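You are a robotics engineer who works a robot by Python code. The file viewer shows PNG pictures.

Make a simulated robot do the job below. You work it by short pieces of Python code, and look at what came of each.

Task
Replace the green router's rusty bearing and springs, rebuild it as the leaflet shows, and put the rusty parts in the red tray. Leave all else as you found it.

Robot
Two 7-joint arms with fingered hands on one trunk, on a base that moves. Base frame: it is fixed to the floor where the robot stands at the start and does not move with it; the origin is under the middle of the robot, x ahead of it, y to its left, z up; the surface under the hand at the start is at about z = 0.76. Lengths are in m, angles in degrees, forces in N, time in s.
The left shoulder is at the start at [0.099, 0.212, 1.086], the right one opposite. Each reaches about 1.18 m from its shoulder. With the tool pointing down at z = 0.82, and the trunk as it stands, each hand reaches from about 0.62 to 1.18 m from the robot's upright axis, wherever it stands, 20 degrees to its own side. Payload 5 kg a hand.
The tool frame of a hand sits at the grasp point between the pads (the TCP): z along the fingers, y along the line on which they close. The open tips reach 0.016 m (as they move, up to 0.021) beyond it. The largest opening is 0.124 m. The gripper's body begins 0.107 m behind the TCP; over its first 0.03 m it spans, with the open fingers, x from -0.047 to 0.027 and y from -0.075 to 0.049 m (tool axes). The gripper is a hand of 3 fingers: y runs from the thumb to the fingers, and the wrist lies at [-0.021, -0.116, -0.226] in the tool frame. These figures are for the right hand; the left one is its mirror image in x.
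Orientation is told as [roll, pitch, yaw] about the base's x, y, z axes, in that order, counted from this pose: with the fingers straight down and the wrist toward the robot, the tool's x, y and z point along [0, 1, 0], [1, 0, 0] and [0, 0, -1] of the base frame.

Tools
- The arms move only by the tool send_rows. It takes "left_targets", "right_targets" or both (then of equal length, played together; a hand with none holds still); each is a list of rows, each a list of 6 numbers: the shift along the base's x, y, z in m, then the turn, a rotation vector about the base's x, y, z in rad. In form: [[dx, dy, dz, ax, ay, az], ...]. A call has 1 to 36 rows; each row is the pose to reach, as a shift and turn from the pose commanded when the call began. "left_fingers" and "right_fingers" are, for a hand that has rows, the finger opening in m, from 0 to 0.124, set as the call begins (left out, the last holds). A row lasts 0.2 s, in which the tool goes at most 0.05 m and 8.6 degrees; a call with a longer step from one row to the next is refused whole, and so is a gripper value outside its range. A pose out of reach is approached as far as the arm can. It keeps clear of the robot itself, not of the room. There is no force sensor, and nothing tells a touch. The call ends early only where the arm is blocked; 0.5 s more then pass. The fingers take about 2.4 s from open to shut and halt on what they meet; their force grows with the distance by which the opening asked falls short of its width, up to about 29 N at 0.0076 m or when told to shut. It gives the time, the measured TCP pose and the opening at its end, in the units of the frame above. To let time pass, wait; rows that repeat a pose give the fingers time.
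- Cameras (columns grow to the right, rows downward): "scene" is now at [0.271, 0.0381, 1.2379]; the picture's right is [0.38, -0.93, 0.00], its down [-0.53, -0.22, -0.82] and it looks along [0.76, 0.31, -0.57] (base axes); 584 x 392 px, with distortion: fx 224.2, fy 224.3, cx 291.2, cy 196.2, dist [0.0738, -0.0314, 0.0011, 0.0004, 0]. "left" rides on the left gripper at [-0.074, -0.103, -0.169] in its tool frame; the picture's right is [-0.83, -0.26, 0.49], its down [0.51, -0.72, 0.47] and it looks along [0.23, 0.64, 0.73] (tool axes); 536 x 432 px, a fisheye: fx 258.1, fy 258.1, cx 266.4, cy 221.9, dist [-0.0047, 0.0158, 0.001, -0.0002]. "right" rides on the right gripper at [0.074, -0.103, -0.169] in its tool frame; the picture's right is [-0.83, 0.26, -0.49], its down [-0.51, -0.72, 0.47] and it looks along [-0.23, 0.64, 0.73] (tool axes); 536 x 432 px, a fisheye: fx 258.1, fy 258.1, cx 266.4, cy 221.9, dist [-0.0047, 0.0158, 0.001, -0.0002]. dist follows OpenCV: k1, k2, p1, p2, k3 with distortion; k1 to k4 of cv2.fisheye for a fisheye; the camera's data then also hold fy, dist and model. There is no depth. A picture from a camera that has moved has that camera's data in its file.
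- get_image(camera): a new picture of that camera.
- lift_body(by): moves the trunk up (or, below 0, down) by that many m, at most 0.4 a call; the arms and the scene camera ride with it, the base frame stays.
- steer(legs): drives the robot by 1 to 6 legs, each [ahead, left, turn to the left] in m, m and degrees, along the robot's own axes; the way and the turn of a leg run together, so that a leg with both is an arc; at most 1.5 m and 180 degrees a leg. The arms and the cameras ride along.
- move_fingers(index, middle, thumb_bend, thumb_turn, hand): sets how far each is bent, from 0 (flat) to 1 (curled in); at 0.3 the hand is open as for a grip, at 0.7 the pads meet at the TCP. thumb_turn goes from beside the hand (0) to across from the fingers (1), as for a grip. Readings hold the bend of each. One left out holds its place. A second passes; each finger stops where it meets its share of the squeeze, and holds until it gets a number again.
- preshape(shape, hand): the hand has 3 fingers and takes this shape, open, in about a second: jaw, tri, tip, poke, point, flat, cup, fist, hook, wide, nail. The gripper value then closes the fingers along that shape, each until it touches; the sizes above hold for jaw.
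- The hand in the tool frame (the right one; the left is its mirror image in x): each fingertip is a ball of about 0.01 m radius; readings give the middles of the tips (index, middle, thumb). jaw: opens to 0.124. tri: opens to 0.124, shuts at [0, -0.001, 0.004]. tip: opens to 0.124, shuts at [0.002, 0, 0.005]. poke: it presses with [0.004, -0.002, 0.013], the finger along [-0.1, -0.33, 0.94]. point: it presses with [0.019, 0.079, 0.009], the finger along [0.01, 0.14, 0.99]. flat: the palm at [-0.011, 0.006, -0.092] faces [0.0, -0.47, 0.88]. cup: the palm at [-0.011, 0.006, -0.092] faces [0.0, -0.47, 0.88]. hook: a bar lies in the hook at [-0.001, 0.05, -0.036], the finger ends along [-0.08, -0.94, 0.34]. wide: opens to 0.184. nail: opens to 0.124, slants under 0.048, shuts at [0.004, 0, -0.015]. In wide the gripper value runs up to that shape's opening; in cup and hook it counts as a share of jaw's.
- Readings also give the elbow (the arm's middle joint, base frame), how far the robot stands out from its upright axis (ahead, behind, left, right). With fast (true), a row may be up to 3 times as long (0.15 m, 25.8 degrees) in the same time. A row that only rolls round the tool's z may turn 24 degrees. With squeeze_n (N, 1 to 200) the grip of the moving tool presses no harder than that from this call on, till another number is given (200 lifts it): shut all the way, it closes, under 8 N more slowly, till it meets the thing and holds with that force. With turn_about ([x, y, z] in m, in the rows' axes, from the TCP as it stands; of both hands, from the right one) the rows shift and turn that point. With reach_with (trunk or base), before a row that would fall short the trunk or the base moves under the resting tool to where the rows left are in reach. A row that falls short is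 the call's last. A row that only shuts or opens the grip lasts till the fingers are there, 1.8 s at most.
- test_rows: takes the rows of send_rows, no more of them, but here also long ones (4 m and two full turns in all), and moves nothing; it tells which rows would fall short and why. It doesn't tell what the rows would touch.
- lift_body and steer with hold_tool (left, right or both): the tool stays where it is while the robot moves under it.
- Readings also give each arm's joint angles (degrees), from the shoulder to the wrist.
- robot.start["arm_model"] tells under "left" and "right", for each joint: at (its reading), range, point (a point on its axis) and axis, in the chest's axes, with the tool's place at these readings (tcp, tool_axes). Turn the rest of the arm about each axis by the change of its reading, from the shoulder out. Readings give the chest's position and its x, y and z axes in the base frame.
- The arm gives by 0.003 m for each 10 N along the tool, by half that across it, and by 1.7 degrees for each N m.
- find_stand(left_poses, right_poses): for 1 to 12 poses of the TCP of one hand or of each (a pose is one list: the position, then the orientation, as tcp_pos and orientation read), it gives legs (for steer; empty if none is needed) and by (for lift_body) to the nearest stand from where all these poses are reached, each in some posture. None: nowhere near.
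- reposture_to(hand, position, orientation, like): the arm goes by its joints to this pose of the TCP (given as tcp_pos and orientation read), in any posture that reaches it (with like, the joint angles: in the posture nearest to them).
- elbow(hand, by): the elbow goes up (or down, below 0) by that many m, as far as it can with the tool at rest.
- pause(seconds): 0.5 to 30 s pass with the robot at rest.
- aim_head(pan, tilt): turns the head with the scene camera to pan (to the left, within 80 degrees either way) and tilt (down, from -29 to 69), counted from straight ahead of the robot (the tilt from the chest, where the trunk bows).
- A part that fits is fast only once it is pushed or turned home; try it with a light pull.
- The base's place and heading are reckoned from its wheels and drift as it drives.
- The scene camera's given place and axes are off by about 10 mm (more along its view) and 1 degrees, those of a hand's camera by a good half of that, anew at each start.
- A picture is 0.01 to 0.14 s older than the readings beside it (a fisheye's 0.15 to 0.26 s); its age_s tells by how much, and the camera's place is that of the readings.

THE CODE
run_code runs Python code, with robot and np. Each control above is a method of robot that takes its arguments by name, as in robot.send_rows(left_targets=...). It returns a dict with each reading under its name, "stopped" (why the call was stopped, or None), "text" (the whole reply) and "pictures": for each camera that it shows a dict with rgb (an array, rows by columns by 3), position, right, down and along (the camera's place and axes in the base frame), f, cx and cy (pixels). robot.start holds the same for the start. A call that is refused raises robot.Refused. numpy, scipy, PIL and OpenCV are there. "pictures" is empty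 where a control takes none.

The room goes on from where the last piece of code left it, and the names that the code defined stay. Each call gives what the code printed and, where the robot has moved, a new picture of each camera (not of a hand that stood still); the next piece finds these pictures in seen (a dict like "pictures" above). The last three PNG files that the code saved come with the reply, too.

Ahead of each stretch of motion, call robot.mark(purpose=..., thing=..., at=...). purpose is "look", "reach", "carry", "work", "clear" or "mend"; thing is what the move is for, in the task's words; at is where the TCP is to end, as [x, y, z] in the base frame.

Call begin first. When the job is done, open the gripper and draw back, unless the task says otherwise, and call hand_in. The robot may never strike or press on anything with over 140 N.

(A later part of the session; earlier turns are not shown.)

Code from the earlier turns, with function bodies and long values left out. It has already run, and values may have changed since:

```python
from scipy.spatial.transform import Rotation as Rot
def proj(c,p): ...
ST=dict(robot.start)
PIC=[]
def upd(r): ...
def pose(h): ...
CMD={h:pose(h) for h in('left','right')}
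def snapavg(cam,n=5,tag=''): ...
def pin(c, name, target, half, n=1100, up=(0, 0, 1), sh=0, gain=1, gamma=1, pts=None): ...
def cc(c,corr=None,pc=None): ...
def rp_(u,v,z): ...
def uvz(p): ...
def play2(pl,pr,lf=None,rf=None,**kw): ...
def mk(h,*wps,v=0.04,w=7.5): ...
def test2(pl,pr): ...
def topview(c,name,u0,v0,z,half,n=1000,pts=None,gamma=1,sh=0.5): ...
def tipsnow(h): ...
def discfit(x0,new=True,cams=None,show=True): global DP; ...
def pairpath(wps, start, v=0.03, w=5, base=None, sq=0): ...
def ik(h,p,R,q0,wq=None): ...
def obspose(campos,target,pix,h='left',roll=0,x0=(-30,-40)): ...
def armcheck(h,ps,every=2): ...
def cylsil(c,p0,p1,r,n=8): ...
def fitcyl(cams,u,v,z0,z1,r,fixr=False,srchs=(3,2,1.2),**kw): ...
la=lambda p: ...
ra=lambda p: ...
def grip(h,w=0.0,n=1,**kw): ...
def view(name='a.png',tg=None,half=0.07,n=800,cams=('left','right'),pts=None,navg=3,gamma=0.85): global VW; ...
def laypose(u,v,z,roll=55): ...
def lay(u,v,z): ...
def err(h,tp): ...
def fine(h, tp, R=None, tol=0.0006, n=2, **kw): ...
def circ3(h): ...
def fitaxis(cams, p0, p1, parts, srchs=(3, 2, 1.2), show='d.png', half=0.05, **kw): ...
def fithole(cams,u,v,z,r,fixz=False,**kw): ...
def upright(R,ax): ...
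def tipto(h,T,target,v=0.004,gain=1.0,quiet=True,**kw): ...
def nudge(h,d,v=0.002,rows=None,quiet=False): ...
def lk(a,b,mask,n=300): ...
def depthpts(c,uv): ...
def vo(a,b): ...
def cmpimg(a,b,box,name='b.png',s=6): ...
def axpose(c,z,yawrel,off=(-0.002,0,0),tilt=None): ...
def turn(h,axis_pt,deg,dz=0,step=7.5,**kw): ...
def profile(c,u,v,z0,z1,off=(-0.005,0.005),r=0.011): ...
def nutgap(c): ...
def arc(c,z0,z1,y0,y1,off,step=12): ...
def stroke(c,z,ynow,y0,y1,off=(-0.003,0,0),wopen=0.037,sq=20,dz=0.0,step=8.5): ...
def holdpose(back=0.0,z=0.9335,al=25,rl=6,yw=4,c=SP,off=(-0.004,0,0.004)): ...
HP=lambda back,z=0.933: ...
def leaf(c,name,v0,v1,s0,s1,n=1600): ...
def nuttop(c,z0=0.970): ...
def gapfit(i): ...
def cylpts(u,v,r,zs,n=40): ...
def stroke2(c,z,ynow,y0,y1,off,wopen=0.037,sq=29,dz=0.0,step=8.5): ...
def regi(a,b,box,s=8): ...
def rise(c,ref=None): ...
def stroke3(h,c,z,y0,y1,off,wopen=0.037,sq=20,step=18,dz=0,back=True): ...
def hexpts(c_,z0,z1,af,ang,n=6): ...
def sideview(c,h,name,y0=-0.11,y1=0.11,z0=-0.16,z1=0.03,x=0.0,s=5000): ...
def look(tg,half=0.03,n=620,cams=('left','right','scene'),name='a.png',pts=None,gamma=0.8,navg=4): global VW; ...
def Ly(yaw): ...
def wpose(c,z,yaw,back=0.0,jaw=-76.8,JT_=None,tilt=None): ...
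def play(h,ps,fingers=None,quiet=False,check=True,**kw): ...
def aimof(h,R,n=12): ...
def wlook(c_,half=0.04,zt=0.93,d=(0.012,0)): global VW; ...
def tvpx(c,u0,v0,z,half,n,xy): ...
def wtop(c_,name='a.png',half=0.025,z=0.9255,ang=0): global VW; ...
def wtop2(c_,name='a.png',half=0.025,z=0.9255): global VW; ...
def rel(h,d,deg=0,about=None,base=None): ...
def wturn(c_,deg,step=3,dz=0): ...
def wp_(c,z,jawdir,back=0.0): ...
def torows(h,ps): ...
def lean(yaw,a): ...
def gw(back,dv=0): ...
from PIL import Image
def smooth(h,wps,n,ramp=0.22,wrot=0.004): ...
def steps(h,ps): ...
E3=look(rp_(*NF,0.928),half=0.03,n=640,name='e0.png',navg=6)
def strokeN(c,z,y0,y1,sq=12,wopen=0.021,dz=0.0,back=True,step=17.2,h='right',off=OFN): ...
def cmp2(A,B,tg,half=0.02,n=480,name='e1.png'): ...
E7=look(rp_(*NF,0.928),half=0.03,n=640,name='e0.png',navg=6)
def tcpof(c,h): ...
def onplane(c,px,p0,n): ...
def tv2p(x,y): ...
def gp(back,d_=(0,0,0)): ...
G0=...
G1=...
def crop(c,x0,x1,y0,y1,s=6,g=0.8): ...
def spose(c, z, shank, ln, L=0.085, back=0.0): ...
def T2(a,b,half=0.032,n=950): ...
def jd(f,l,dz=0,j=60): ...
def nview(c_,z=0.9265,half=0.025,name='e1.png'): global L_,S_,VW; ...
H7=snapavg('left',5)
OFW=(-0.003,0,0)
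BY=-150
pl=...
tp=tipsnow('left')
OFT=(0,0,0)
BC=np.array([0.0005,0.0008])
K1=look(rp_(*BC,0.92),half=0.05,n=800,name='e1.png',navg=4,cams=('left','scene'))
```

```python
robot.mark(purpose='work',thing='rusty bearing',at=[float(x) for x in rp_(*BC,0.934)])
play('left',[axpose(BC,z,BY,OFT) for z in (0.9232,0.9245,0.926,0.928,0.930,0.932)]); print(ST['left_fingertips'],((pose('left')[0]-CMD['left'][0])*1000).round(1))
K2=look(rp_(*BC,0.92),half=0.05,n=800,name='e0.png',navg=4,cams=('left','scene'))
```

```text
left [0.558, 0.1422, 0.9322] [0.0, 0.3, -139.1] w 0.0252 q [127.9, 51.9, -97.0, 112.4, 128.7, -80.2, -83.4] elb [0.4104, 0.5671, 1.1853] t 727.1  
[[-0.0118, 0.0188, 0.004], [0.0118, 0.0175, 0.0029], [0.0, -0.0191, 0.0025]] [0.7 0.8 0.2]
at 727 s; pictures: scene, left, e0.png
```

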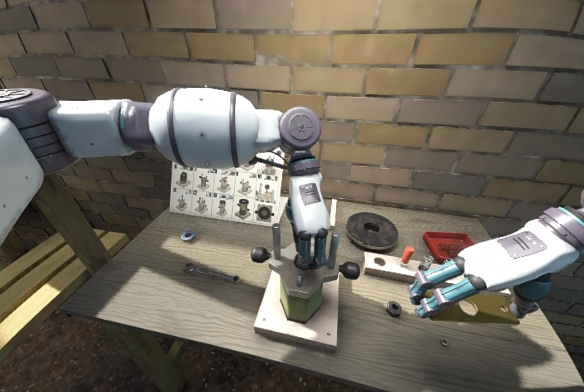

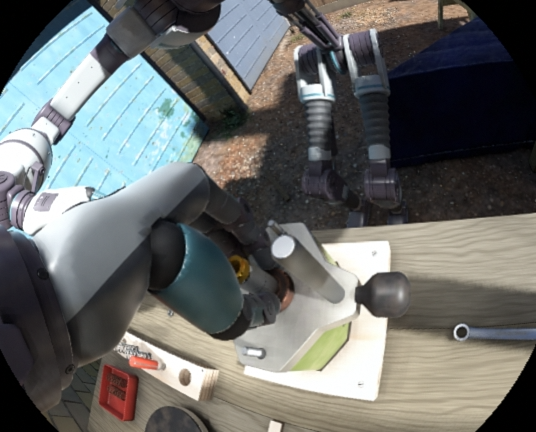

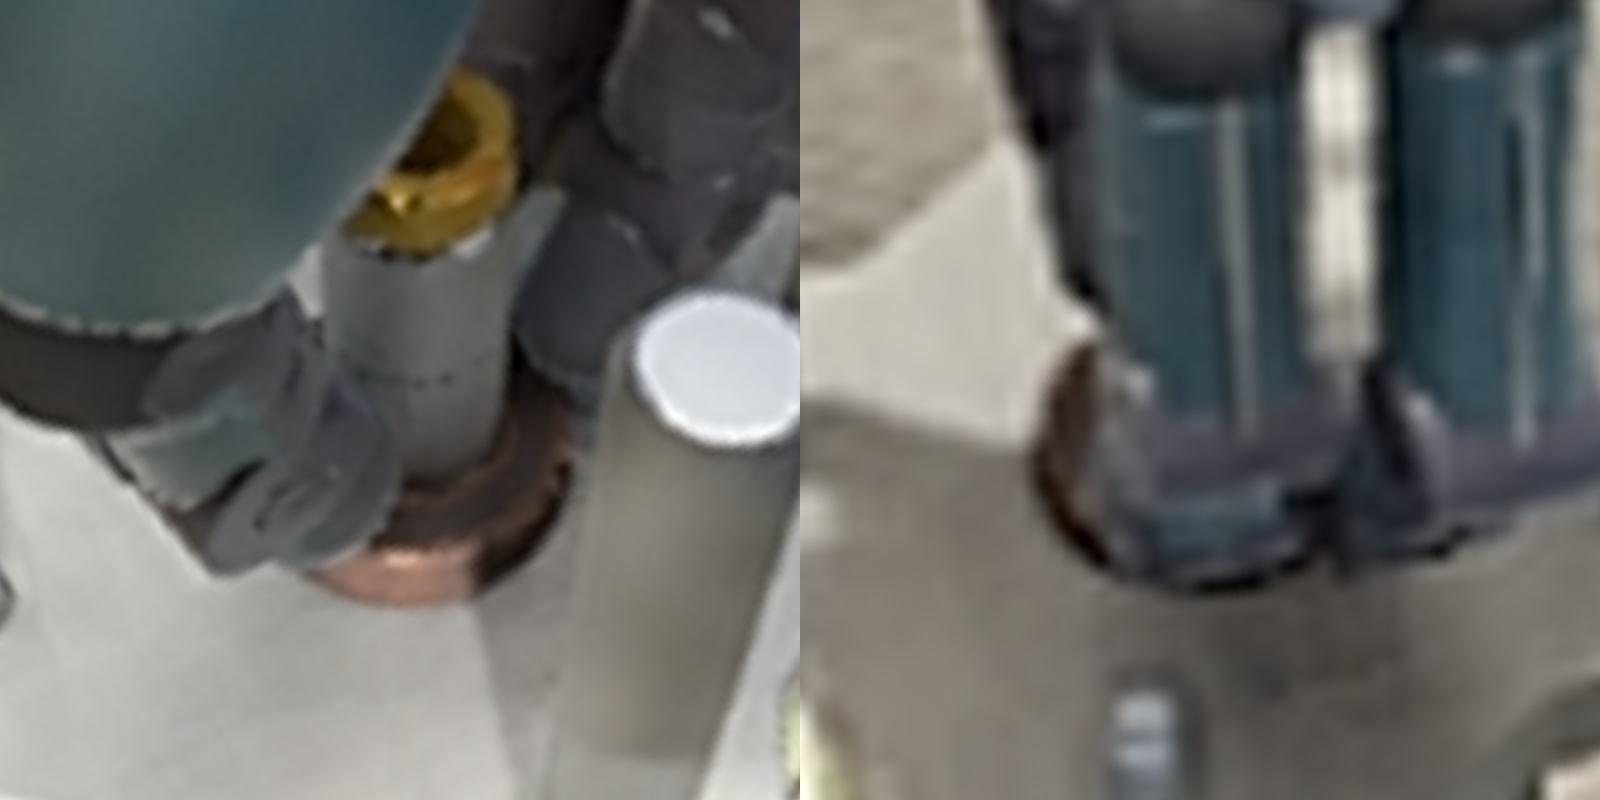

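```python
TL=Rot.from_euler('x',-1.0,degrees=True).as_matrix()
R_t=axpose(BC,0.92,BY,OFT,TL)[1]; print('thumb dz',(R_t@[0,-0.03,0])[2],'fingers dz',(R_t@[0,0.026,0])[2])
BC=np.array([0.0,0.0004])
robot.mark(purpose='mend',thing='rusty bearing',at=[float(x) for x in rp_(*BC,0.922)])
play('left',[axpose(BC,z,BY,OFT,TL) for z in (0.932,0.932,0.931,0.926,0.9219)],fingers=0.046,quiet=True); print(ST['left_fingertips'],((pose('left')[0]-CMD['left'][0])*1000).round(1))
grip('left',0,n=3,squeeze_n=200)
print(np.array([uvz(p) for p in tipsnow('left')]))
```

```text
thumb dz -0.0005235721931185053 fingers dz 0.0004537625673693712
[[-0.0138, 0.0321, 0.0059], [0.0129, 0.0329, 0.0052], [0.0001, -0.0342, 0.0049]] [-0.8  0.3  1. ]
left [0.5565, 0.1415, 0.9226] [0.3, -0.8, -139.4] w 0.0314 q [126.7, 51.9, -96.8, 112.1, 128.7, -80.0, -84.2] elb [0.4073, 0.5679, 1.1798] t 729.8  
[[-0.0122, 0.0246, 0.0053], [0.013, 0.0242, 0.0051], [0.0006, -0.0295, 0.0036]] give [-0.4  0.6  0.7]
[[-0.0278 -0.0007  0.9176]
 [-0.0148 -0.0223  0.9179]
 [ 0.0255  0.0153  0.9186]]
at 730 s; pictures: scene, left
```

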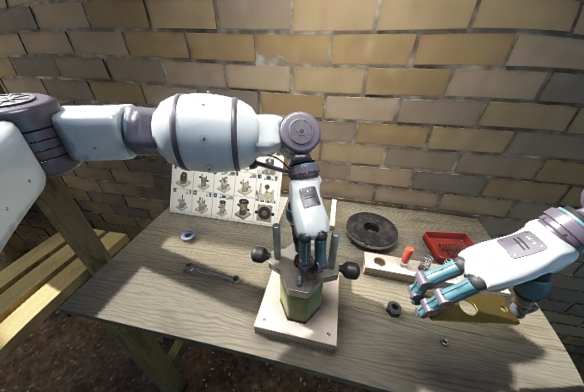

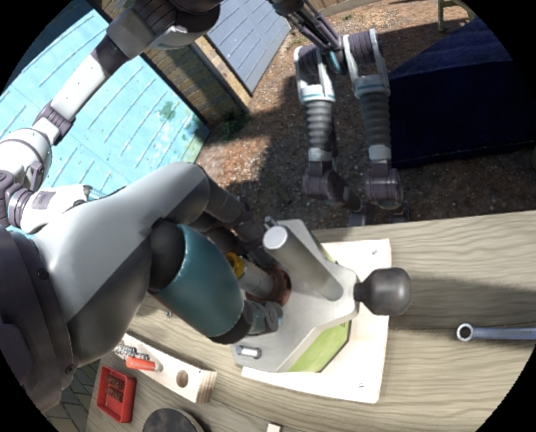

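```python
robot.mark(purpose='work',thing='rusty bearing',at=[float(x) for x in rp_(*BC,0.934)])
play('left',[axpose(BC,z,BY,OFT,TL) for z in (0.926,0.931,0.934)]); print(ST['left_fingertips'],((pose('left')[0]-CMD['left'][0])*1000).round(1))
K2=look(rp_(*BC,0.92),half=0.05,n=800,name='e0.png',navg=4,cams=('left','scene'))
```

```text
left [0.5554, 0.1411, 0.9342] [0.3, -0.9, -139.2] w 0.0262 q [127.7, 51.9, -96.9, 112.0, 129.7, -80.3, -84.1] elb [0.4091, 0.5662, 1.1869] t 730.9  
[[-0.0114, 0.0198, 0.0037], [0.0136, 0.0188, 0.0023], [0.0002, -0.0201, 0.0026]] [-1.5  0.2  0.2]
at 731 s; pictures: scene, left, e0.png
```

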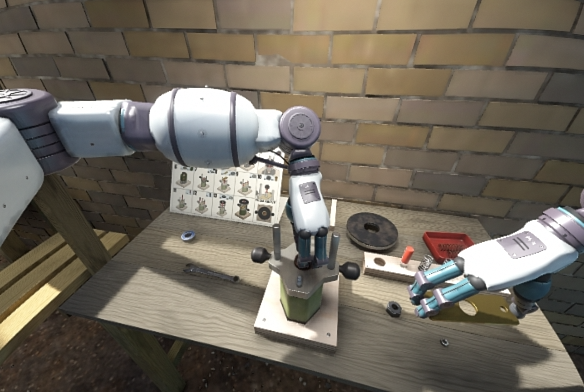

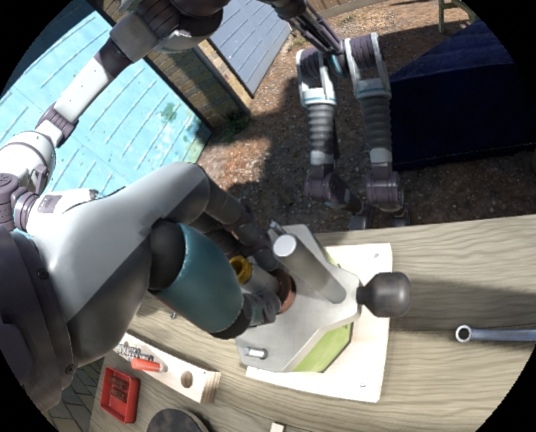

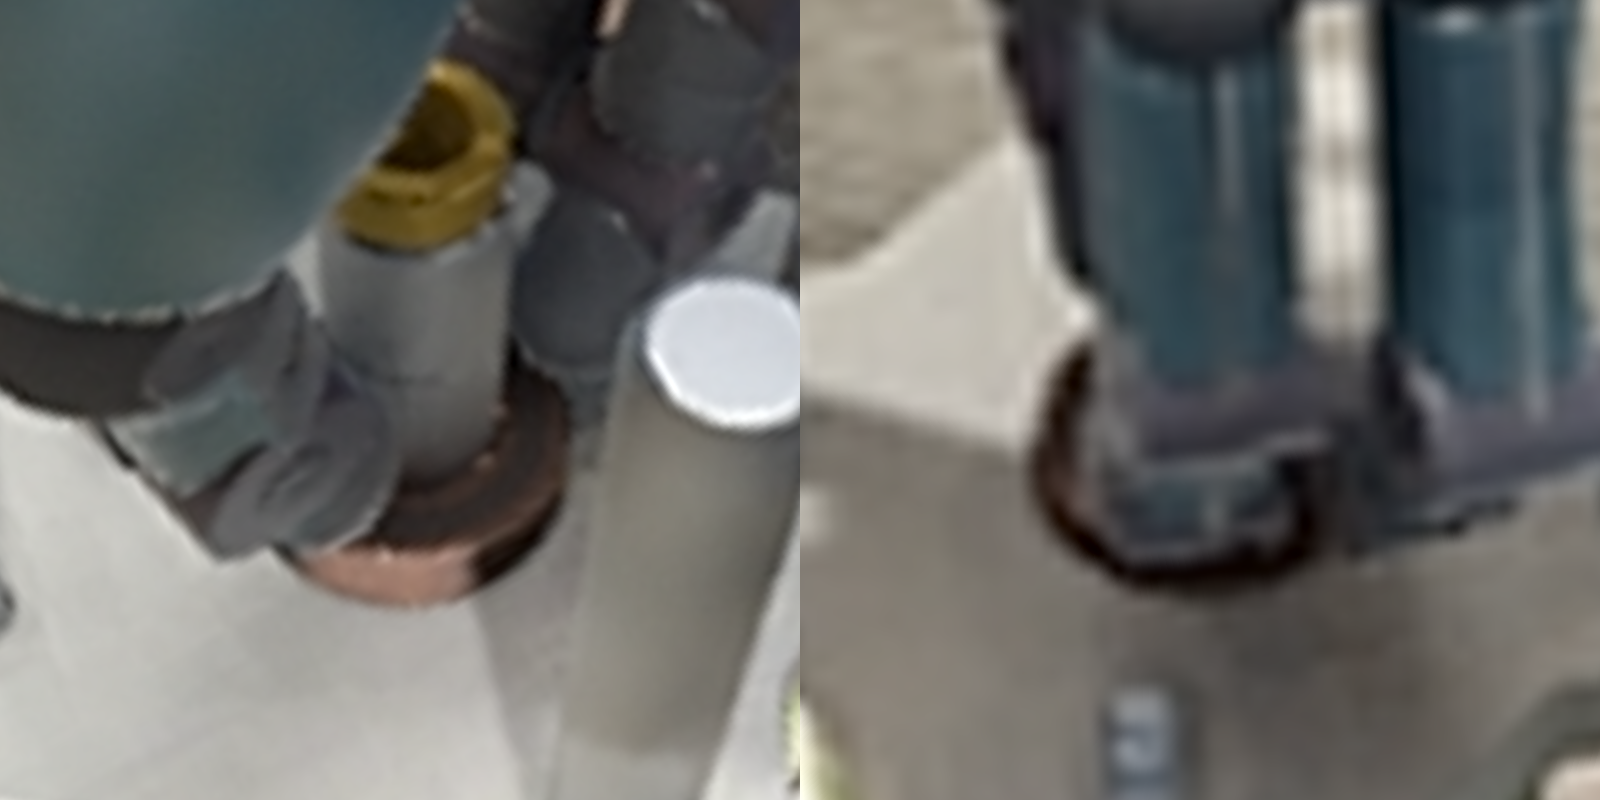

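```python
best=[]
LC=rp_(0.31,0.28,0.89)
for c in PIC:
    if c['cam'] in('left','right'):
        k=cc(c); d_=LC-k['position']; dist=np.linalg.norm(d_); ang=np.degrees(np.arccos(d_@np.array(k['along'])/dist))
        if dist<0.45 and ang<42: best.append((c['id'],c['cam'],round(dist,2),round(ang),np.round(proj(k,LC)).tolist()))
print(best[:40])
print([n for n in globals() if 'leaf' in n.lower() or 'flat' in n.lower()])
```

```text
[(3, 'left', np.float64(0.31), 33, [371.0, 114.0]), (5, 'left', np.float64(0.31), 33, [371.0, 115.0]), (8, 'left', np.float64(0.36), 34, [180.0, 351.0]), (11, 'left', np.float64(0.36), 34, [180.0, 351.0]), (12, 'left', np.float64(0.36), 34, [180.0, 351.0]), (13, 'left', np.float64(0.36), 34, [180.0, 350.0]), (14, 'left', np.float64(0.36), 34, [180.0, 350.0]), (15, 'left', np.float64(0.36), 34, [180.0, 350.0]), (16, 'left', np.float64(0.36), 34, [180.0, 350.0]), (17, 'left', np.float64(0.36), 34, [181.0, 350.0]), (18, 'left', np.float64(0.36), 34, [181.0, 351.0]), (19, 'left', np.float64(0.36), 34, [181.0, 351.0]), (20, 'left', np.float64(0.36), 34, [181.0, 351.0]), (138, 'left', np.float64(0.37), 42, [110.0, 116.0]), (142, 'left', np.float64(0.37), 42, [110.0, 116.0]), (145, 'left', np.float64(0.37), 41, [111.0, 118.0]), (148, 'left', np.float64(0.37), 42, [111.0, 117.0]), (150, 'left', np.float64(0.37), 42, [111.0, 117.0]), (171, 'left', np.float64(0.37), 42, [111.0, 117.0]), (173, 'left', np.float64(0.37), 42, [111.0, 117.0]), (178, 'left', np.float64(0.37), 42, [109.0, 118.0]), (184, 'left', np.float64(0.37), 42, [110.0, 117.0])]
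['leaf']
at 731 s; pictures: none, as the robot has not moved
```

```python
Image.fromarray(np.hstack([pin(cc(PIC[3]),None,LC,0.17,950,sh=1.0),pin(cc(PIC[12]),None,LC,0.17,950,sh=1.0)])).save('e0.png')
Image.fromarray(np.hstack([pin(cc(c),None,rp_(0.138,0.409,0.768),0.04,630,sh=0.8) for c in (E1b for E1b in (PIC[270],H7,PIC[203]))])).save('e1.png')
```

```text
at 731 s; pictures: e0.png, e1.png
```

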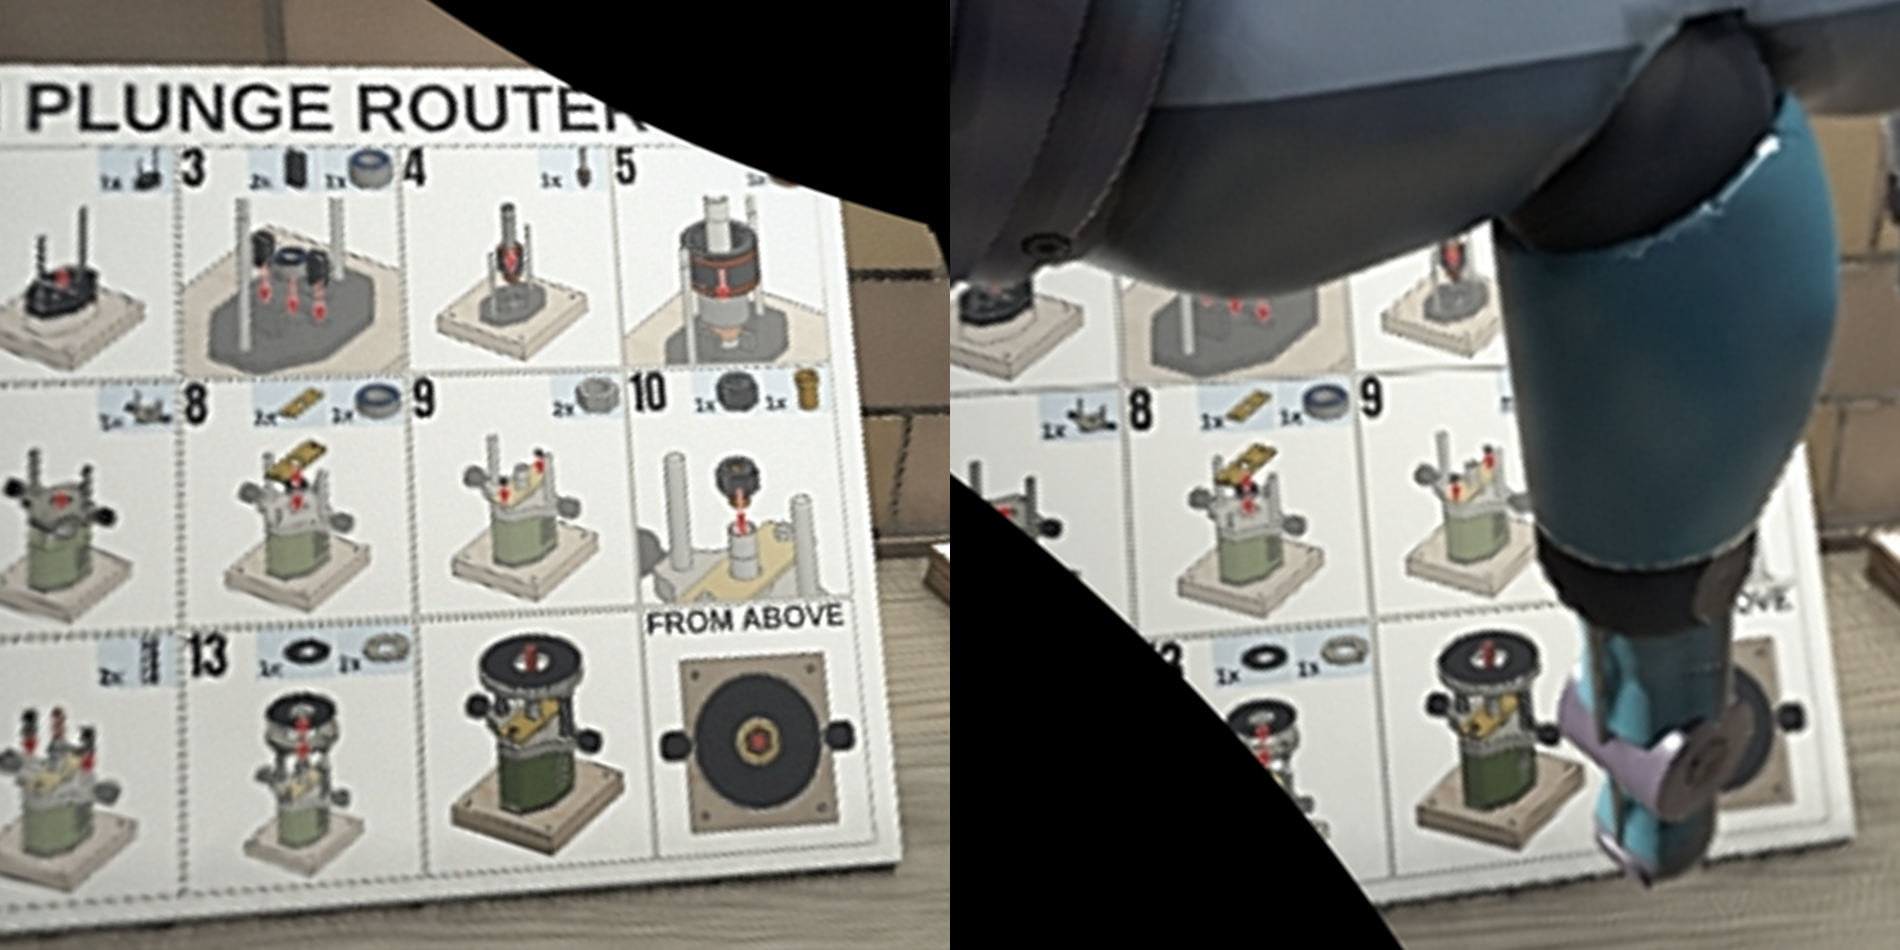

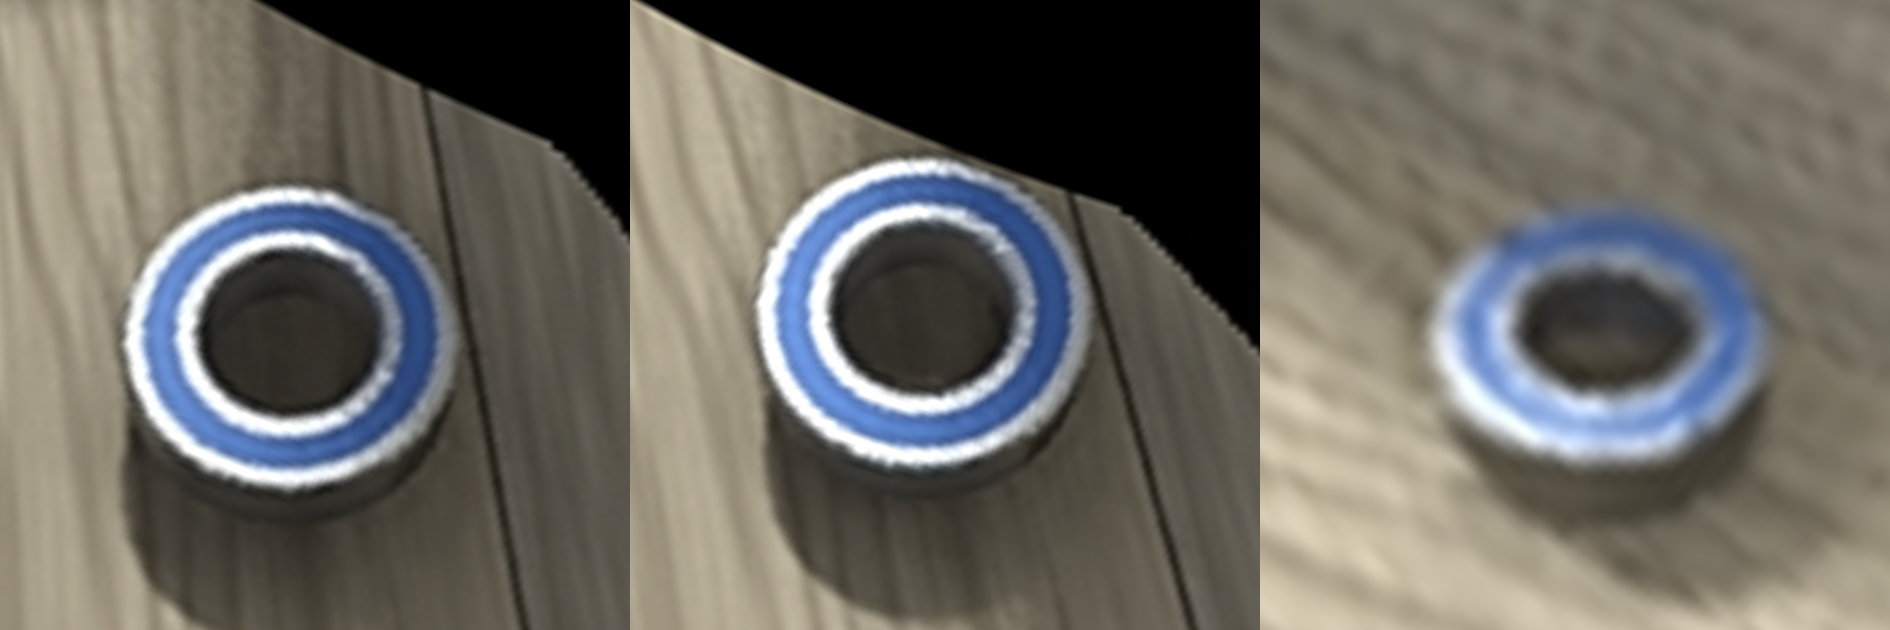

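```python
robot.mark(purpose='mend',thing='rusty bearing',at=[float(x) for x in rp_(*BC,0.92)])
play('left',[axpose(BC,z,BY,OFT,TL) for z in (0.934,0.934,0.931,0.925,0.921,0.9185)],fingers=0.043,quiet=True); print(ST['left_fingertips'],pose('left')[0][2])
Q0=snapavg('left',4); S0=snapavg('scene',6)
grip('left',0,n=3,squeeze_n=200)
Q1=snapavg('left',4)
print(np.array([uvz(p) for p in tipsnow('left')]))
Image.fromarray(np.hstack([crop(c,230,330,240,350,6) for c in (K1['left'],Q0,Q1)])).save('e0.png')
```

```text
[[-0.0121, 0.0306, 0.0048], [0.0133, 0.0312, 0.0055], [0.0007, -0.0317, 0.0037]] 0.9228
left [0.5583, 0.14, 0.924] [0.2, 0.1, -139.3] w 0.0334 q [126.9, 51.7, -97.0, 112.2, 128.0, -79.9, -83.9] elb [0.4075, 0.5661, 1.1807] t 734.5  
[[-0.0115, 0.0287, 0.0045], [0.0135, 0.0263, 0.0047], [0.0004, -0.0301, 0.0037]] give [ 1.4 -0.9  5.5]
[[-0.0294 -0.0052  0.9194]
 [-0.0148 -0.0256  0.9193]
 [ 0.0274  0.014   0.9204]]
at 734 s; pictures: scene, left, e0.png
```

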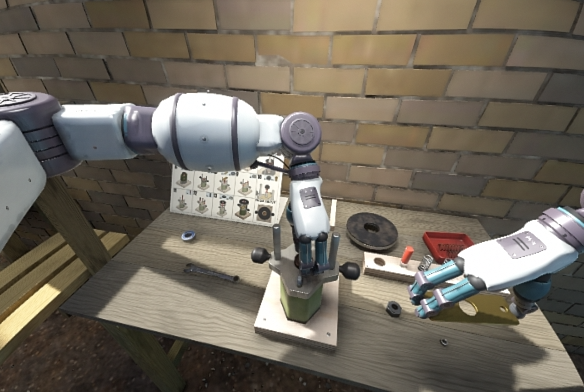

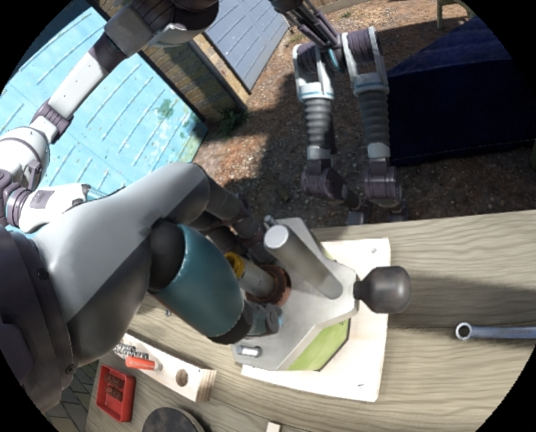

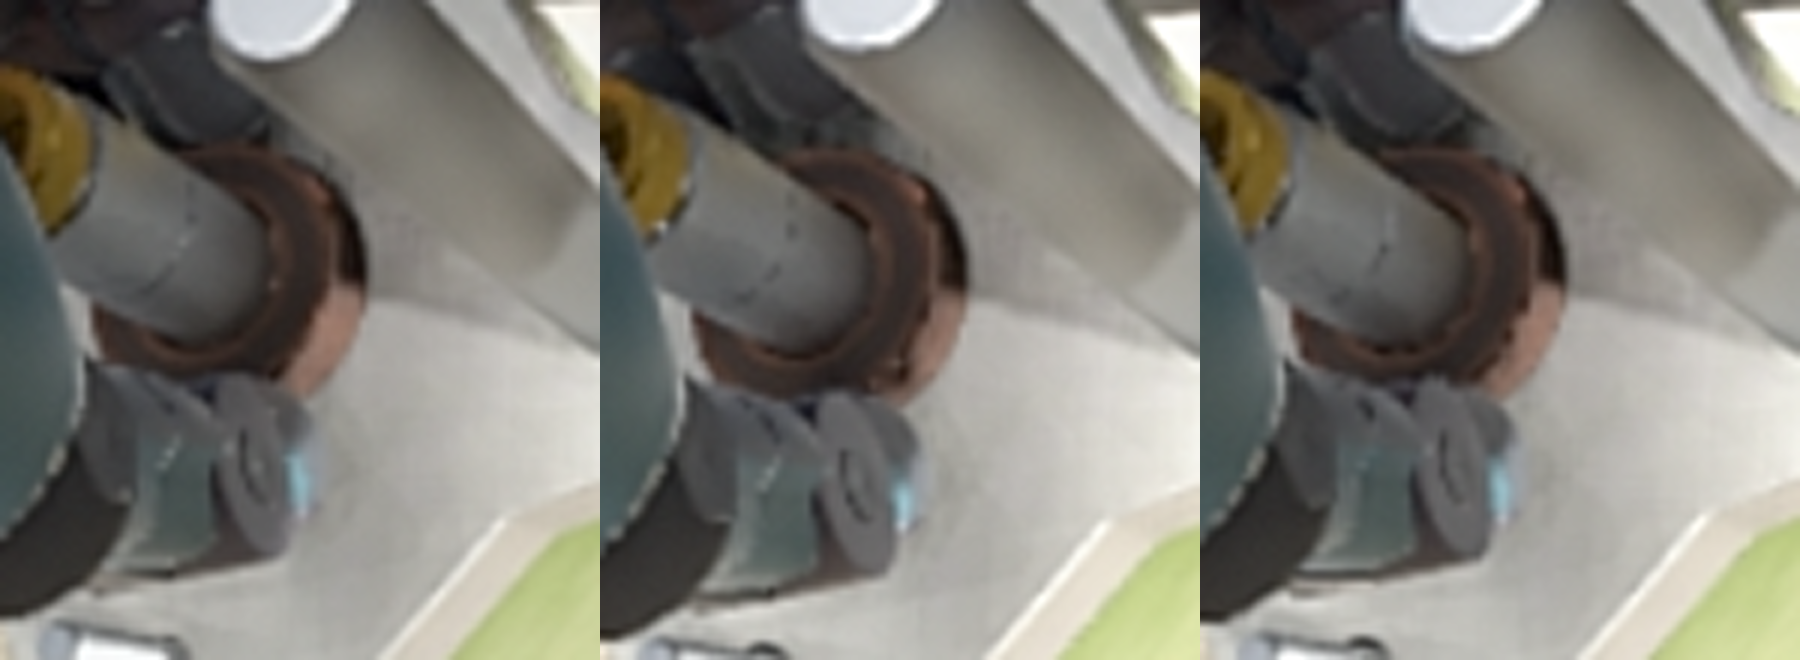

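```python
Image.fromarray(np.vstack([np.hstack([topview(cc(c),None,0.19,0.0,z,0.06,480) for c in (G1['left'],G0['left'],E7['right'],E3['right'])]) for z in (0.766,0.772)])).save('e0.png')
print([uvz(cc(c)['position']).round(3) for c in (G1['left'],G0['left'],E7['right'],E3['right'])])
```

```text
[array([ 0.183, -0.09 ,  0.967]), array([ 0.184, -0.096,  0.984]), array([ 0.105, -0.098,  1.074]), array([-0.052,  0.011,  1.073])]
at 734 s; pictures: e0.png
```

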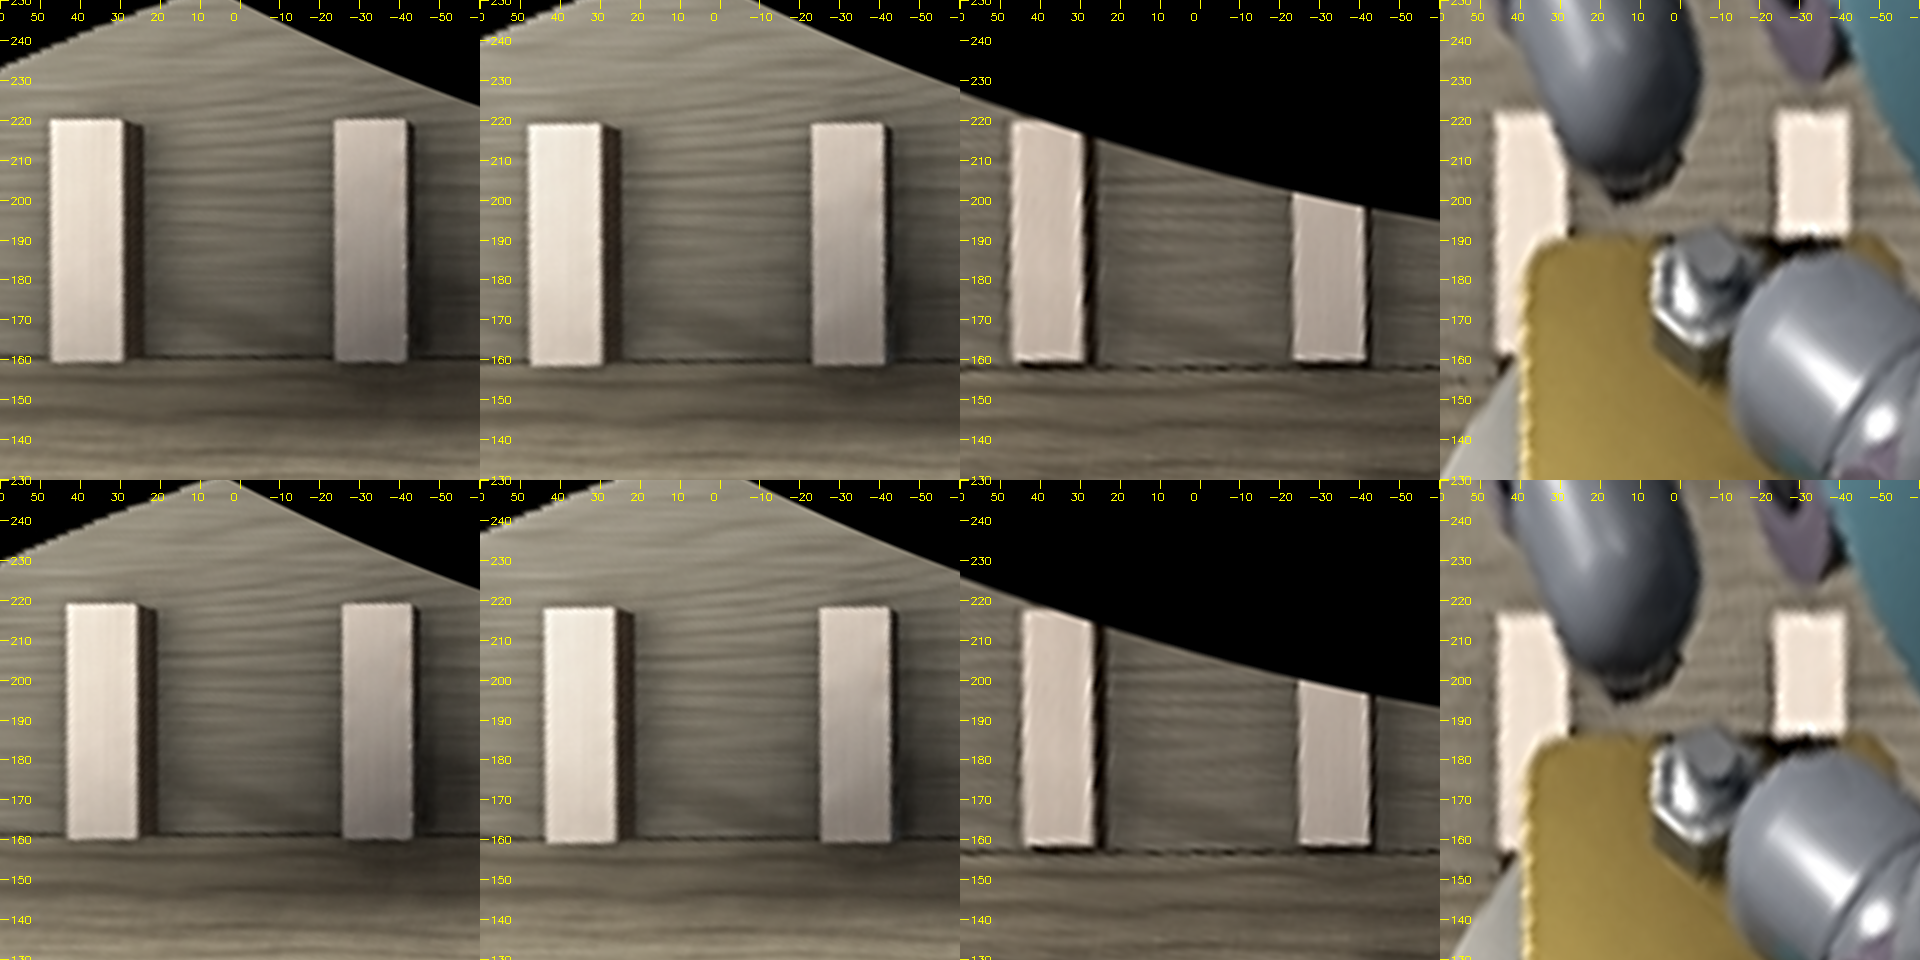

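```python
OBL2=(rp_(0.085,0.205,0.86),Ly(-105))
robot.mark(purpose='clear',thing='rusty bearing',at=[float(x) for x in OBL2[0]])
play('left',[axpose(BC,z,BY,OFT) for z in (0.9215,0.926,0.945)],fingers=0.056,quiet=True)
pl=smooth('left',[axpose(BC,0.975,BY,OFT),axpose((0.012,0.004),0.997,BY,OFT),axpose((0.08,0.03),0.999,-145,OFT),axpose((0.11,0.12),0.96,-125,OFT),OBL2],16,ramp=0.2)
PR=np.array([0.189,0.002])
pr=smooth('right',[axpose((0.06,-0.275),0.945,96,OFW),axpose((0.155,-0.2),0.945,92,OFW),axpose((0.185,-0.05),0.915,90,OFW),axpose(PR,0.84,90,OFW),axpose(PR,0.79,90,OFW),axpose(PR,0.7738,90,OFW)],30,ramp=0.25)
print(steps('left',pl),steps('right',pr)); armcheck('right',pr,6)
robot.mark(purpose='carry',thing='yellow plate',at=[float(x) for x in pr[-1][0]])
if test2(pl,pr): play2(pl,pr)
print(ST['right_fingertips'])
L0=look(rp_(*PR,0.775),half=0.11,n=640,name='e0.png',navg=4)
```

```text
(np.float64(0.032), np.float64(5.3)) (np.float64(0.026), np.float64(0.8))
[126.  60. -94. 118. 122. -67. -60.] 0.0 elb [-0.34 -0.7   1.17] wr [-0.01 -0.4   1.16] tcp [-0.05 -0.29  0.93]
[126.  52. -93. 105. 124. -69. -60.] 0.0 elb [-0.28 -0.67  1.17] wr [ 0.07 -0.39  1.17] tcp [ 0.04 -0.28  0.94]
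[126.  37. -93.  89. 123. -67. -57.] 0.0 elb [-0.18 -0.59  1.18] wr [ 0.18 -0.32  1.17] tcp [ 0.15 -0.2   0.94]
[125.  23. -95.  84. 120. -60. -49.] 0.0 elb [-0.11 -0.5   1.17] wr [ 0.2  -0.18  1.15] tcp [ 0.18 -0.07  0.92]
[119.  15. -98.  78. 116. -53. -49.] 0.0 elb [-0.08 -0.44  1.12] wr [ 0.21 -0.11  1.05] tcp [0.19 0.   0.82]
[116.  15. -99.  77. 115. -51. -51.] 0.0 elb [-0.09 -0.43  1.1 ] wr [ 0.21 -0.11  1.  ] tcp [0.19 0.   0.77]
30 every row is in reach
left fingertips at the last pose, as now bent (base frame): [[0.588, 0.32, 0.855], [0.613, 0.32, 0.855], [0.605, 0.396, 0.856]]
right fingertips at the last pose, as now bent (base frame): [[0.717, 0.251, 0.775], [0.74, 0.256, 0.772], [0.755, 0.1, 0.777]]
left [0.6032, 0.3587, 0.859] [0.0, 0.0, -94.4] w 0.0563 q [124.4, 75.4, -101.3, 106.3, 123.6, -66.8, -73.7] elb [0.242, 0.6658, 1.1586] t 741.9  
right [0.7405, 0.1789, 0.7746] [-0.1, 0.0, 100.9] w 0.135 q [115.4, 14.8, -98.9, 76.5, 114.2, -51.0, -51.1] elb [0.5533, -0.2974, 1.0964] t 741.9  
[[0.0088, 0.0772, 0.001], [-0.0153, 0.076, 0.0028], [0.0002, -0.08, -0.0019]]
at 742 s; pictures: scene, right, left, e0.png
```

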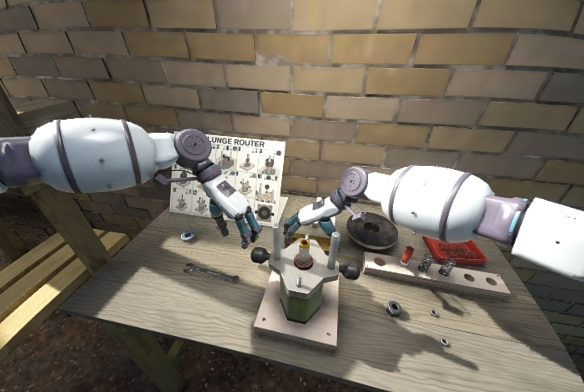

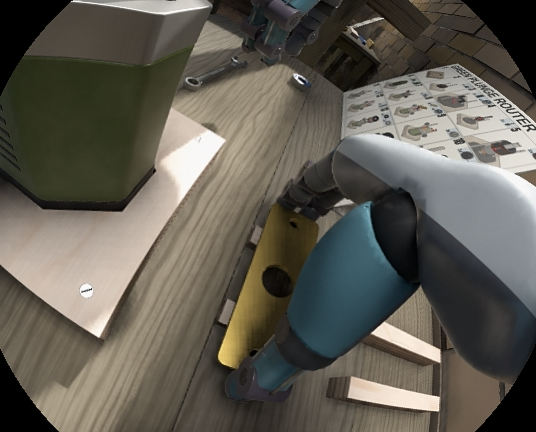

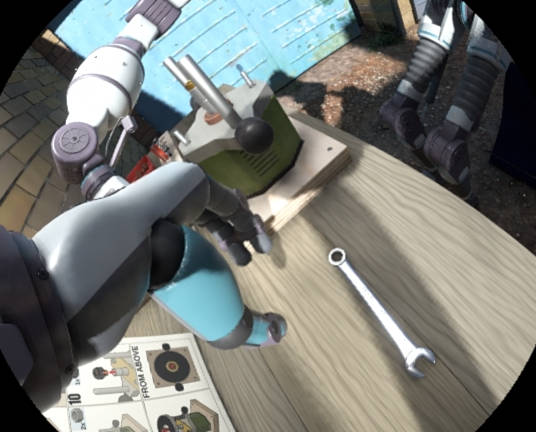

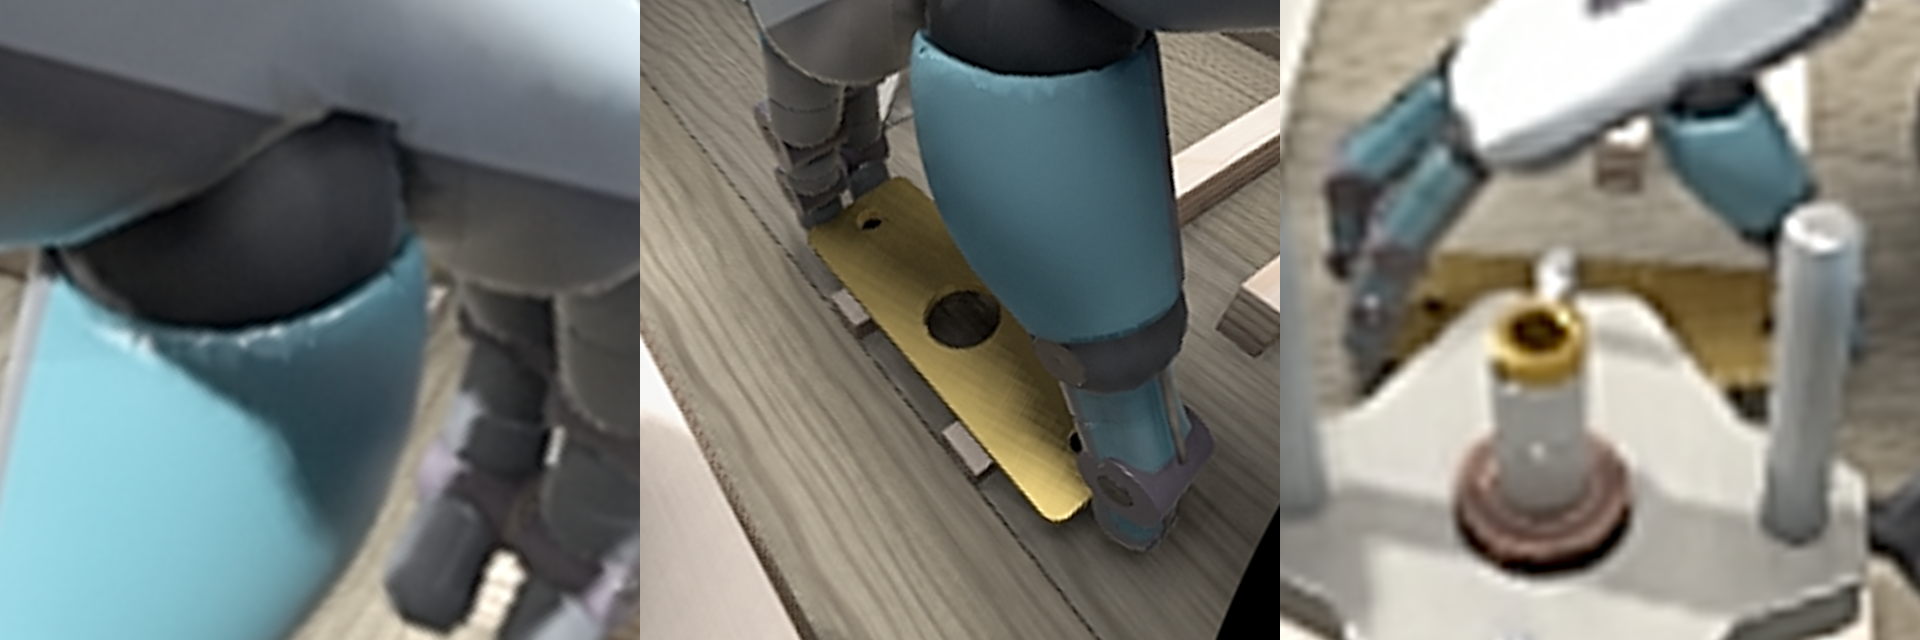

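```python
play('right',[axpose(PR,0.7722,90,OFW)],quiet=True)
robot.mark(purpose='clear',thing='yellow plate',at=[float(x) for x in rp_(*PR,0.83)])
play('right',[CMD['right']]+[axpose(PR,z,90,OFW) for z in (0.78,0.80,0.825,0.84)],fingers=0.152,quiet=True)
L1=snapavg('right',5)
upd(robot.preshape(shape='tip',hand='right')); print(ST['right_fingertips'])
OFP=np.array([0.003,0,0.004])
def bp(z,al=66,du=0,dv=0,hd=0,c=None,roll=0):
    c=BC if c is None else c
    R=lean(90+hd,-al)@Rot.from_euler('z',roll,degrees=True).as_matrix(); return rp_(c[0]+du,c[1]+dv,z)-R@OFP,R
for al in (62,66,70):
    ps=mk('right',(rp_(0.16,-0.03,0.96),lean(90,-15)),bp(1.04,al-12,0.06),bp(1.03,al-4),bp(0.98,al),bp(0.916,al))
    print(al); armcheck('right',ps,4); print(robot.test_rows(right_targets=torows('right',ps))['text'][:200])
Image.fromarray(topview(cc(L1),None,*PR,0.775,0.09,800)).save('e1.png')
```

```text
[[0.0014, 0.0729, 0.0035], [-0.0128, -0.0045, -0.0543], [0.0012, -0.0734, 0.0016]]
62
[122.  18. -98.  83. 114. -52. -46.] 0.0 elb [-0.09 -0.45  1.15] wr [ 0.19 -0.12  1.09] tcp [ 0.18 -0.    0.86]
[134.  28. -99. 107.  94. -41. -29.] 0.0 elb [-0.14 -0.53  1.24] wr [ 0.07 -0.14  1.2 ] tcp [ 0.14 -0.02  0.98]
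[131.  32. -93. 132.  44. -50.   3.] 0.0 elb [-0.16 -0.56  1.22] wr [-0.11 -0.12  1.2 ] tcp [0.05 0.   1.04]
[ 115.   32. -100.  141.    9.  -60.    8.] 0.0 elb [-0.16 -0.56  1.1 ] wr [-0.19 -0.12  1.06] tcp [-0.    0.    0.94]
[ 113.   32. -100.  140.    7.  -59.    9.] 0.0 elb [-0.16 -0.56  1.08] wr [-0.19 -0.12  1.05] tcp [-0.    0.    0.92]
every row is in reach
right fingertips at the last pose, as now bent (base frame): [[0.544, 0.212, 0.919], [0.515, 0.13, 0.958], [0.57, 0.07, 0.92]]
66
[122.  18. -98.  83. 114. -52. -46.] 0.0 elb [-0.09 -0.45  1.15] wr [ 0.19 -0.12  1.09] tcp [ 0.18 -0.    0.86]
[134.  28. -99. 108.  91. -40. -27.] 0.0 elb [-0.14 -0.53  1.24] wr [ 0.06 -0.14  1.2 ] tcp [ 0.13 -0.02  0.98]
[130.  32. -92. 132.  40. -51.   2.] 0.0 elb [-0.16 -0.56  1.21] wr [-0.11 -0.12  1.19] tcp [0.06 0.   1.04]
[ 112.   32. -100.  141.    3.  -61.    7.] 0.0 elb [-0.16 -0.56  1.08] wr [-0.2  -0.12  1.05] tcp [-0.    0.    0.94]
[ 111.   32. -101.  140.    1.  -60.    8.] 0.0 elb [-0.16 -0.56  1.07] wr [-0.2  -0.12  1.03] tcp [-0.    0.    0.92]
every row is in reach
right fingertips at the last pose, as now bent (base frame): [[0.544, 0.212, 0.919], [0.513, 0.129, 0.955], [0.57, 0.07, 0.92]]
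70
[122.  18. -98.  83. 114. -52. -46.] 0.0 elb [-0.09 -0.45  1.15] wr [ 0.19 -0.12  1.09] tcp [ 0.18 -0.    0.86]
[134.  28. -99. 106.  93. -41. -29.] 0.0 elb [-0.14 -0.53  1.24] wr [ 0.07 -0.14  1.19] tcp [ 0.14 -0.02  0.98]
[129.  32. -93. 130.  42. -48.   0.] 0.0 elb [-0.16 -0.56  1.21] wr [-0.09 -0.12  1.19] tcp [ 0.07 -0.    1.03]
[114.  32. -98. 143.   3. -63.   6.] 0.0 elb [-0.16 -0.55  1.09] wr [-0.21 -0.12  1.07] tcp [-0.    0.    0.97]
[ 109.   32. -102.  141.   -5.  -61.    7.] 0.0 elb [-0.17 -0.56  1.05] wr [-0.21 -0.12  1.02] tcp [-0.    0.    0.92]
every row is in reach
right fingertips at the last pose, as now bent (base frame): [[0.544, 0.212, 0.919], [0.51, 0.129, 0.952], [0.57, 0.07, 0.92]]
at 746 s; pictures: scene, right, e1.png
```

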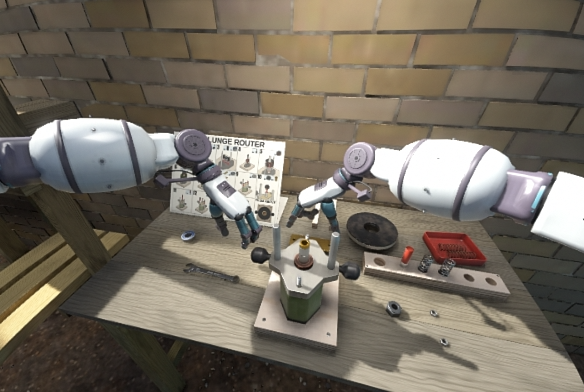

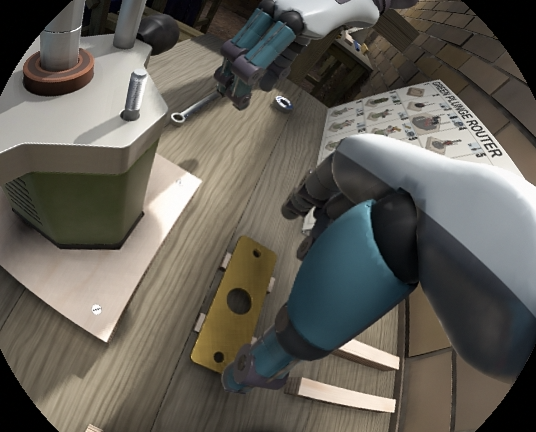

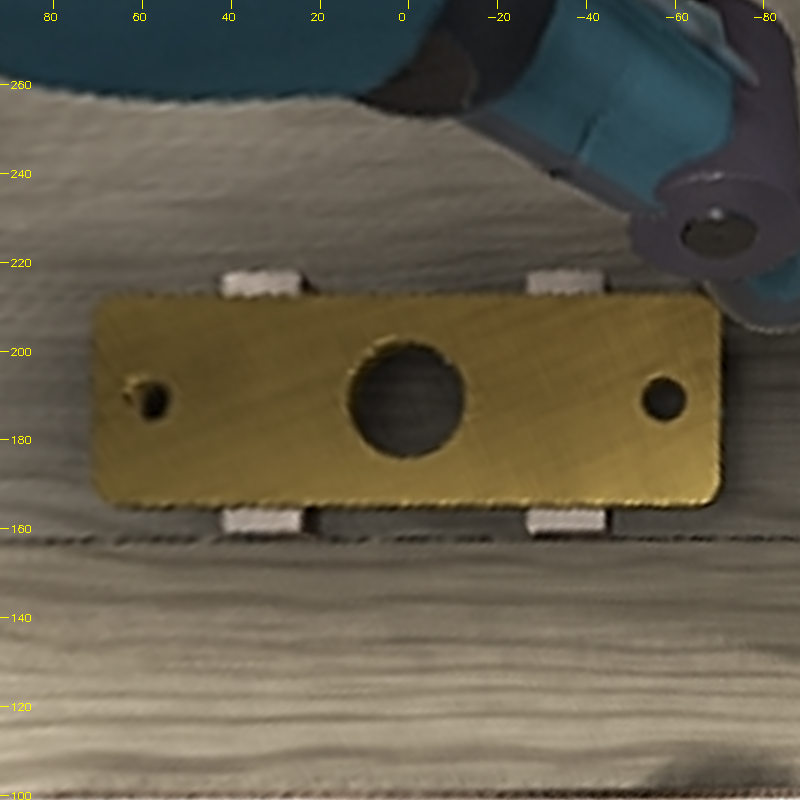

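```python
M0=snapavg('right',6)
PR=np.array([0.1888,0.0005])
AL=68
ps=smooth('right',[(rp_(0.165,-0.01,0.95),lean(90,-12)),bp(1.035,42,0.085),bp(1.035,58,0.015),bp(1.0,64,-0.002),bp(0.97,AL,-0.002),bp(0.942,AL,-0.002)],24,ramp=0.22)
print(steps('right',ps))
robot.mark(purpose='reach',thing='rusty bearing',at=[float(x) for x in bp(0.917,AL)[0]])
play('right',ps,fingers=0.047); print(ST['right_fingertips'])
tp=tipsnow('right'); print(np.array([uvz(p) for p in tp]))
M1=look(rp_(*BC,0.935),half=0.075,n=640,name='e0.png',navg=5,pts=tp)
Image.fromarray(pin(cc(M0),None,rp_(*BC,0.915),0.04,900,sh=0.8,pts=[rp_(BC[0]+0.0205*np.cos(a),BC[1]+0.0205*np.sin(a),z) for a in np.arange(0,6.28,0.15) for z in (0.9135,0.9055)])).save('e1.png')
```

```text
(np.float64(0.024), np.float64(5.1))
right [0.5521, 0.1415, 0.946] [-67.6, 0.1, 100.8] w 0.0476 q [119.7, 30.4, -105.8, 141.9, 0.4, -61.7, 14.2] elb [0.5152, -0.4249, 1.1289] t 751.1  
[[0.0007, 0.033, 0.0051], [-0.0133, -0.0047, -0.0564], [0.0003, -0.0349, 0.0035]]
[[-0.0003  0.0349  0.9434]
 [-0.0517 -0.0029  0.9798]
 [-0.0014 -0.033   0.9444]]
at 751 s; pictures: scene, right, e0.png, e1.png
```

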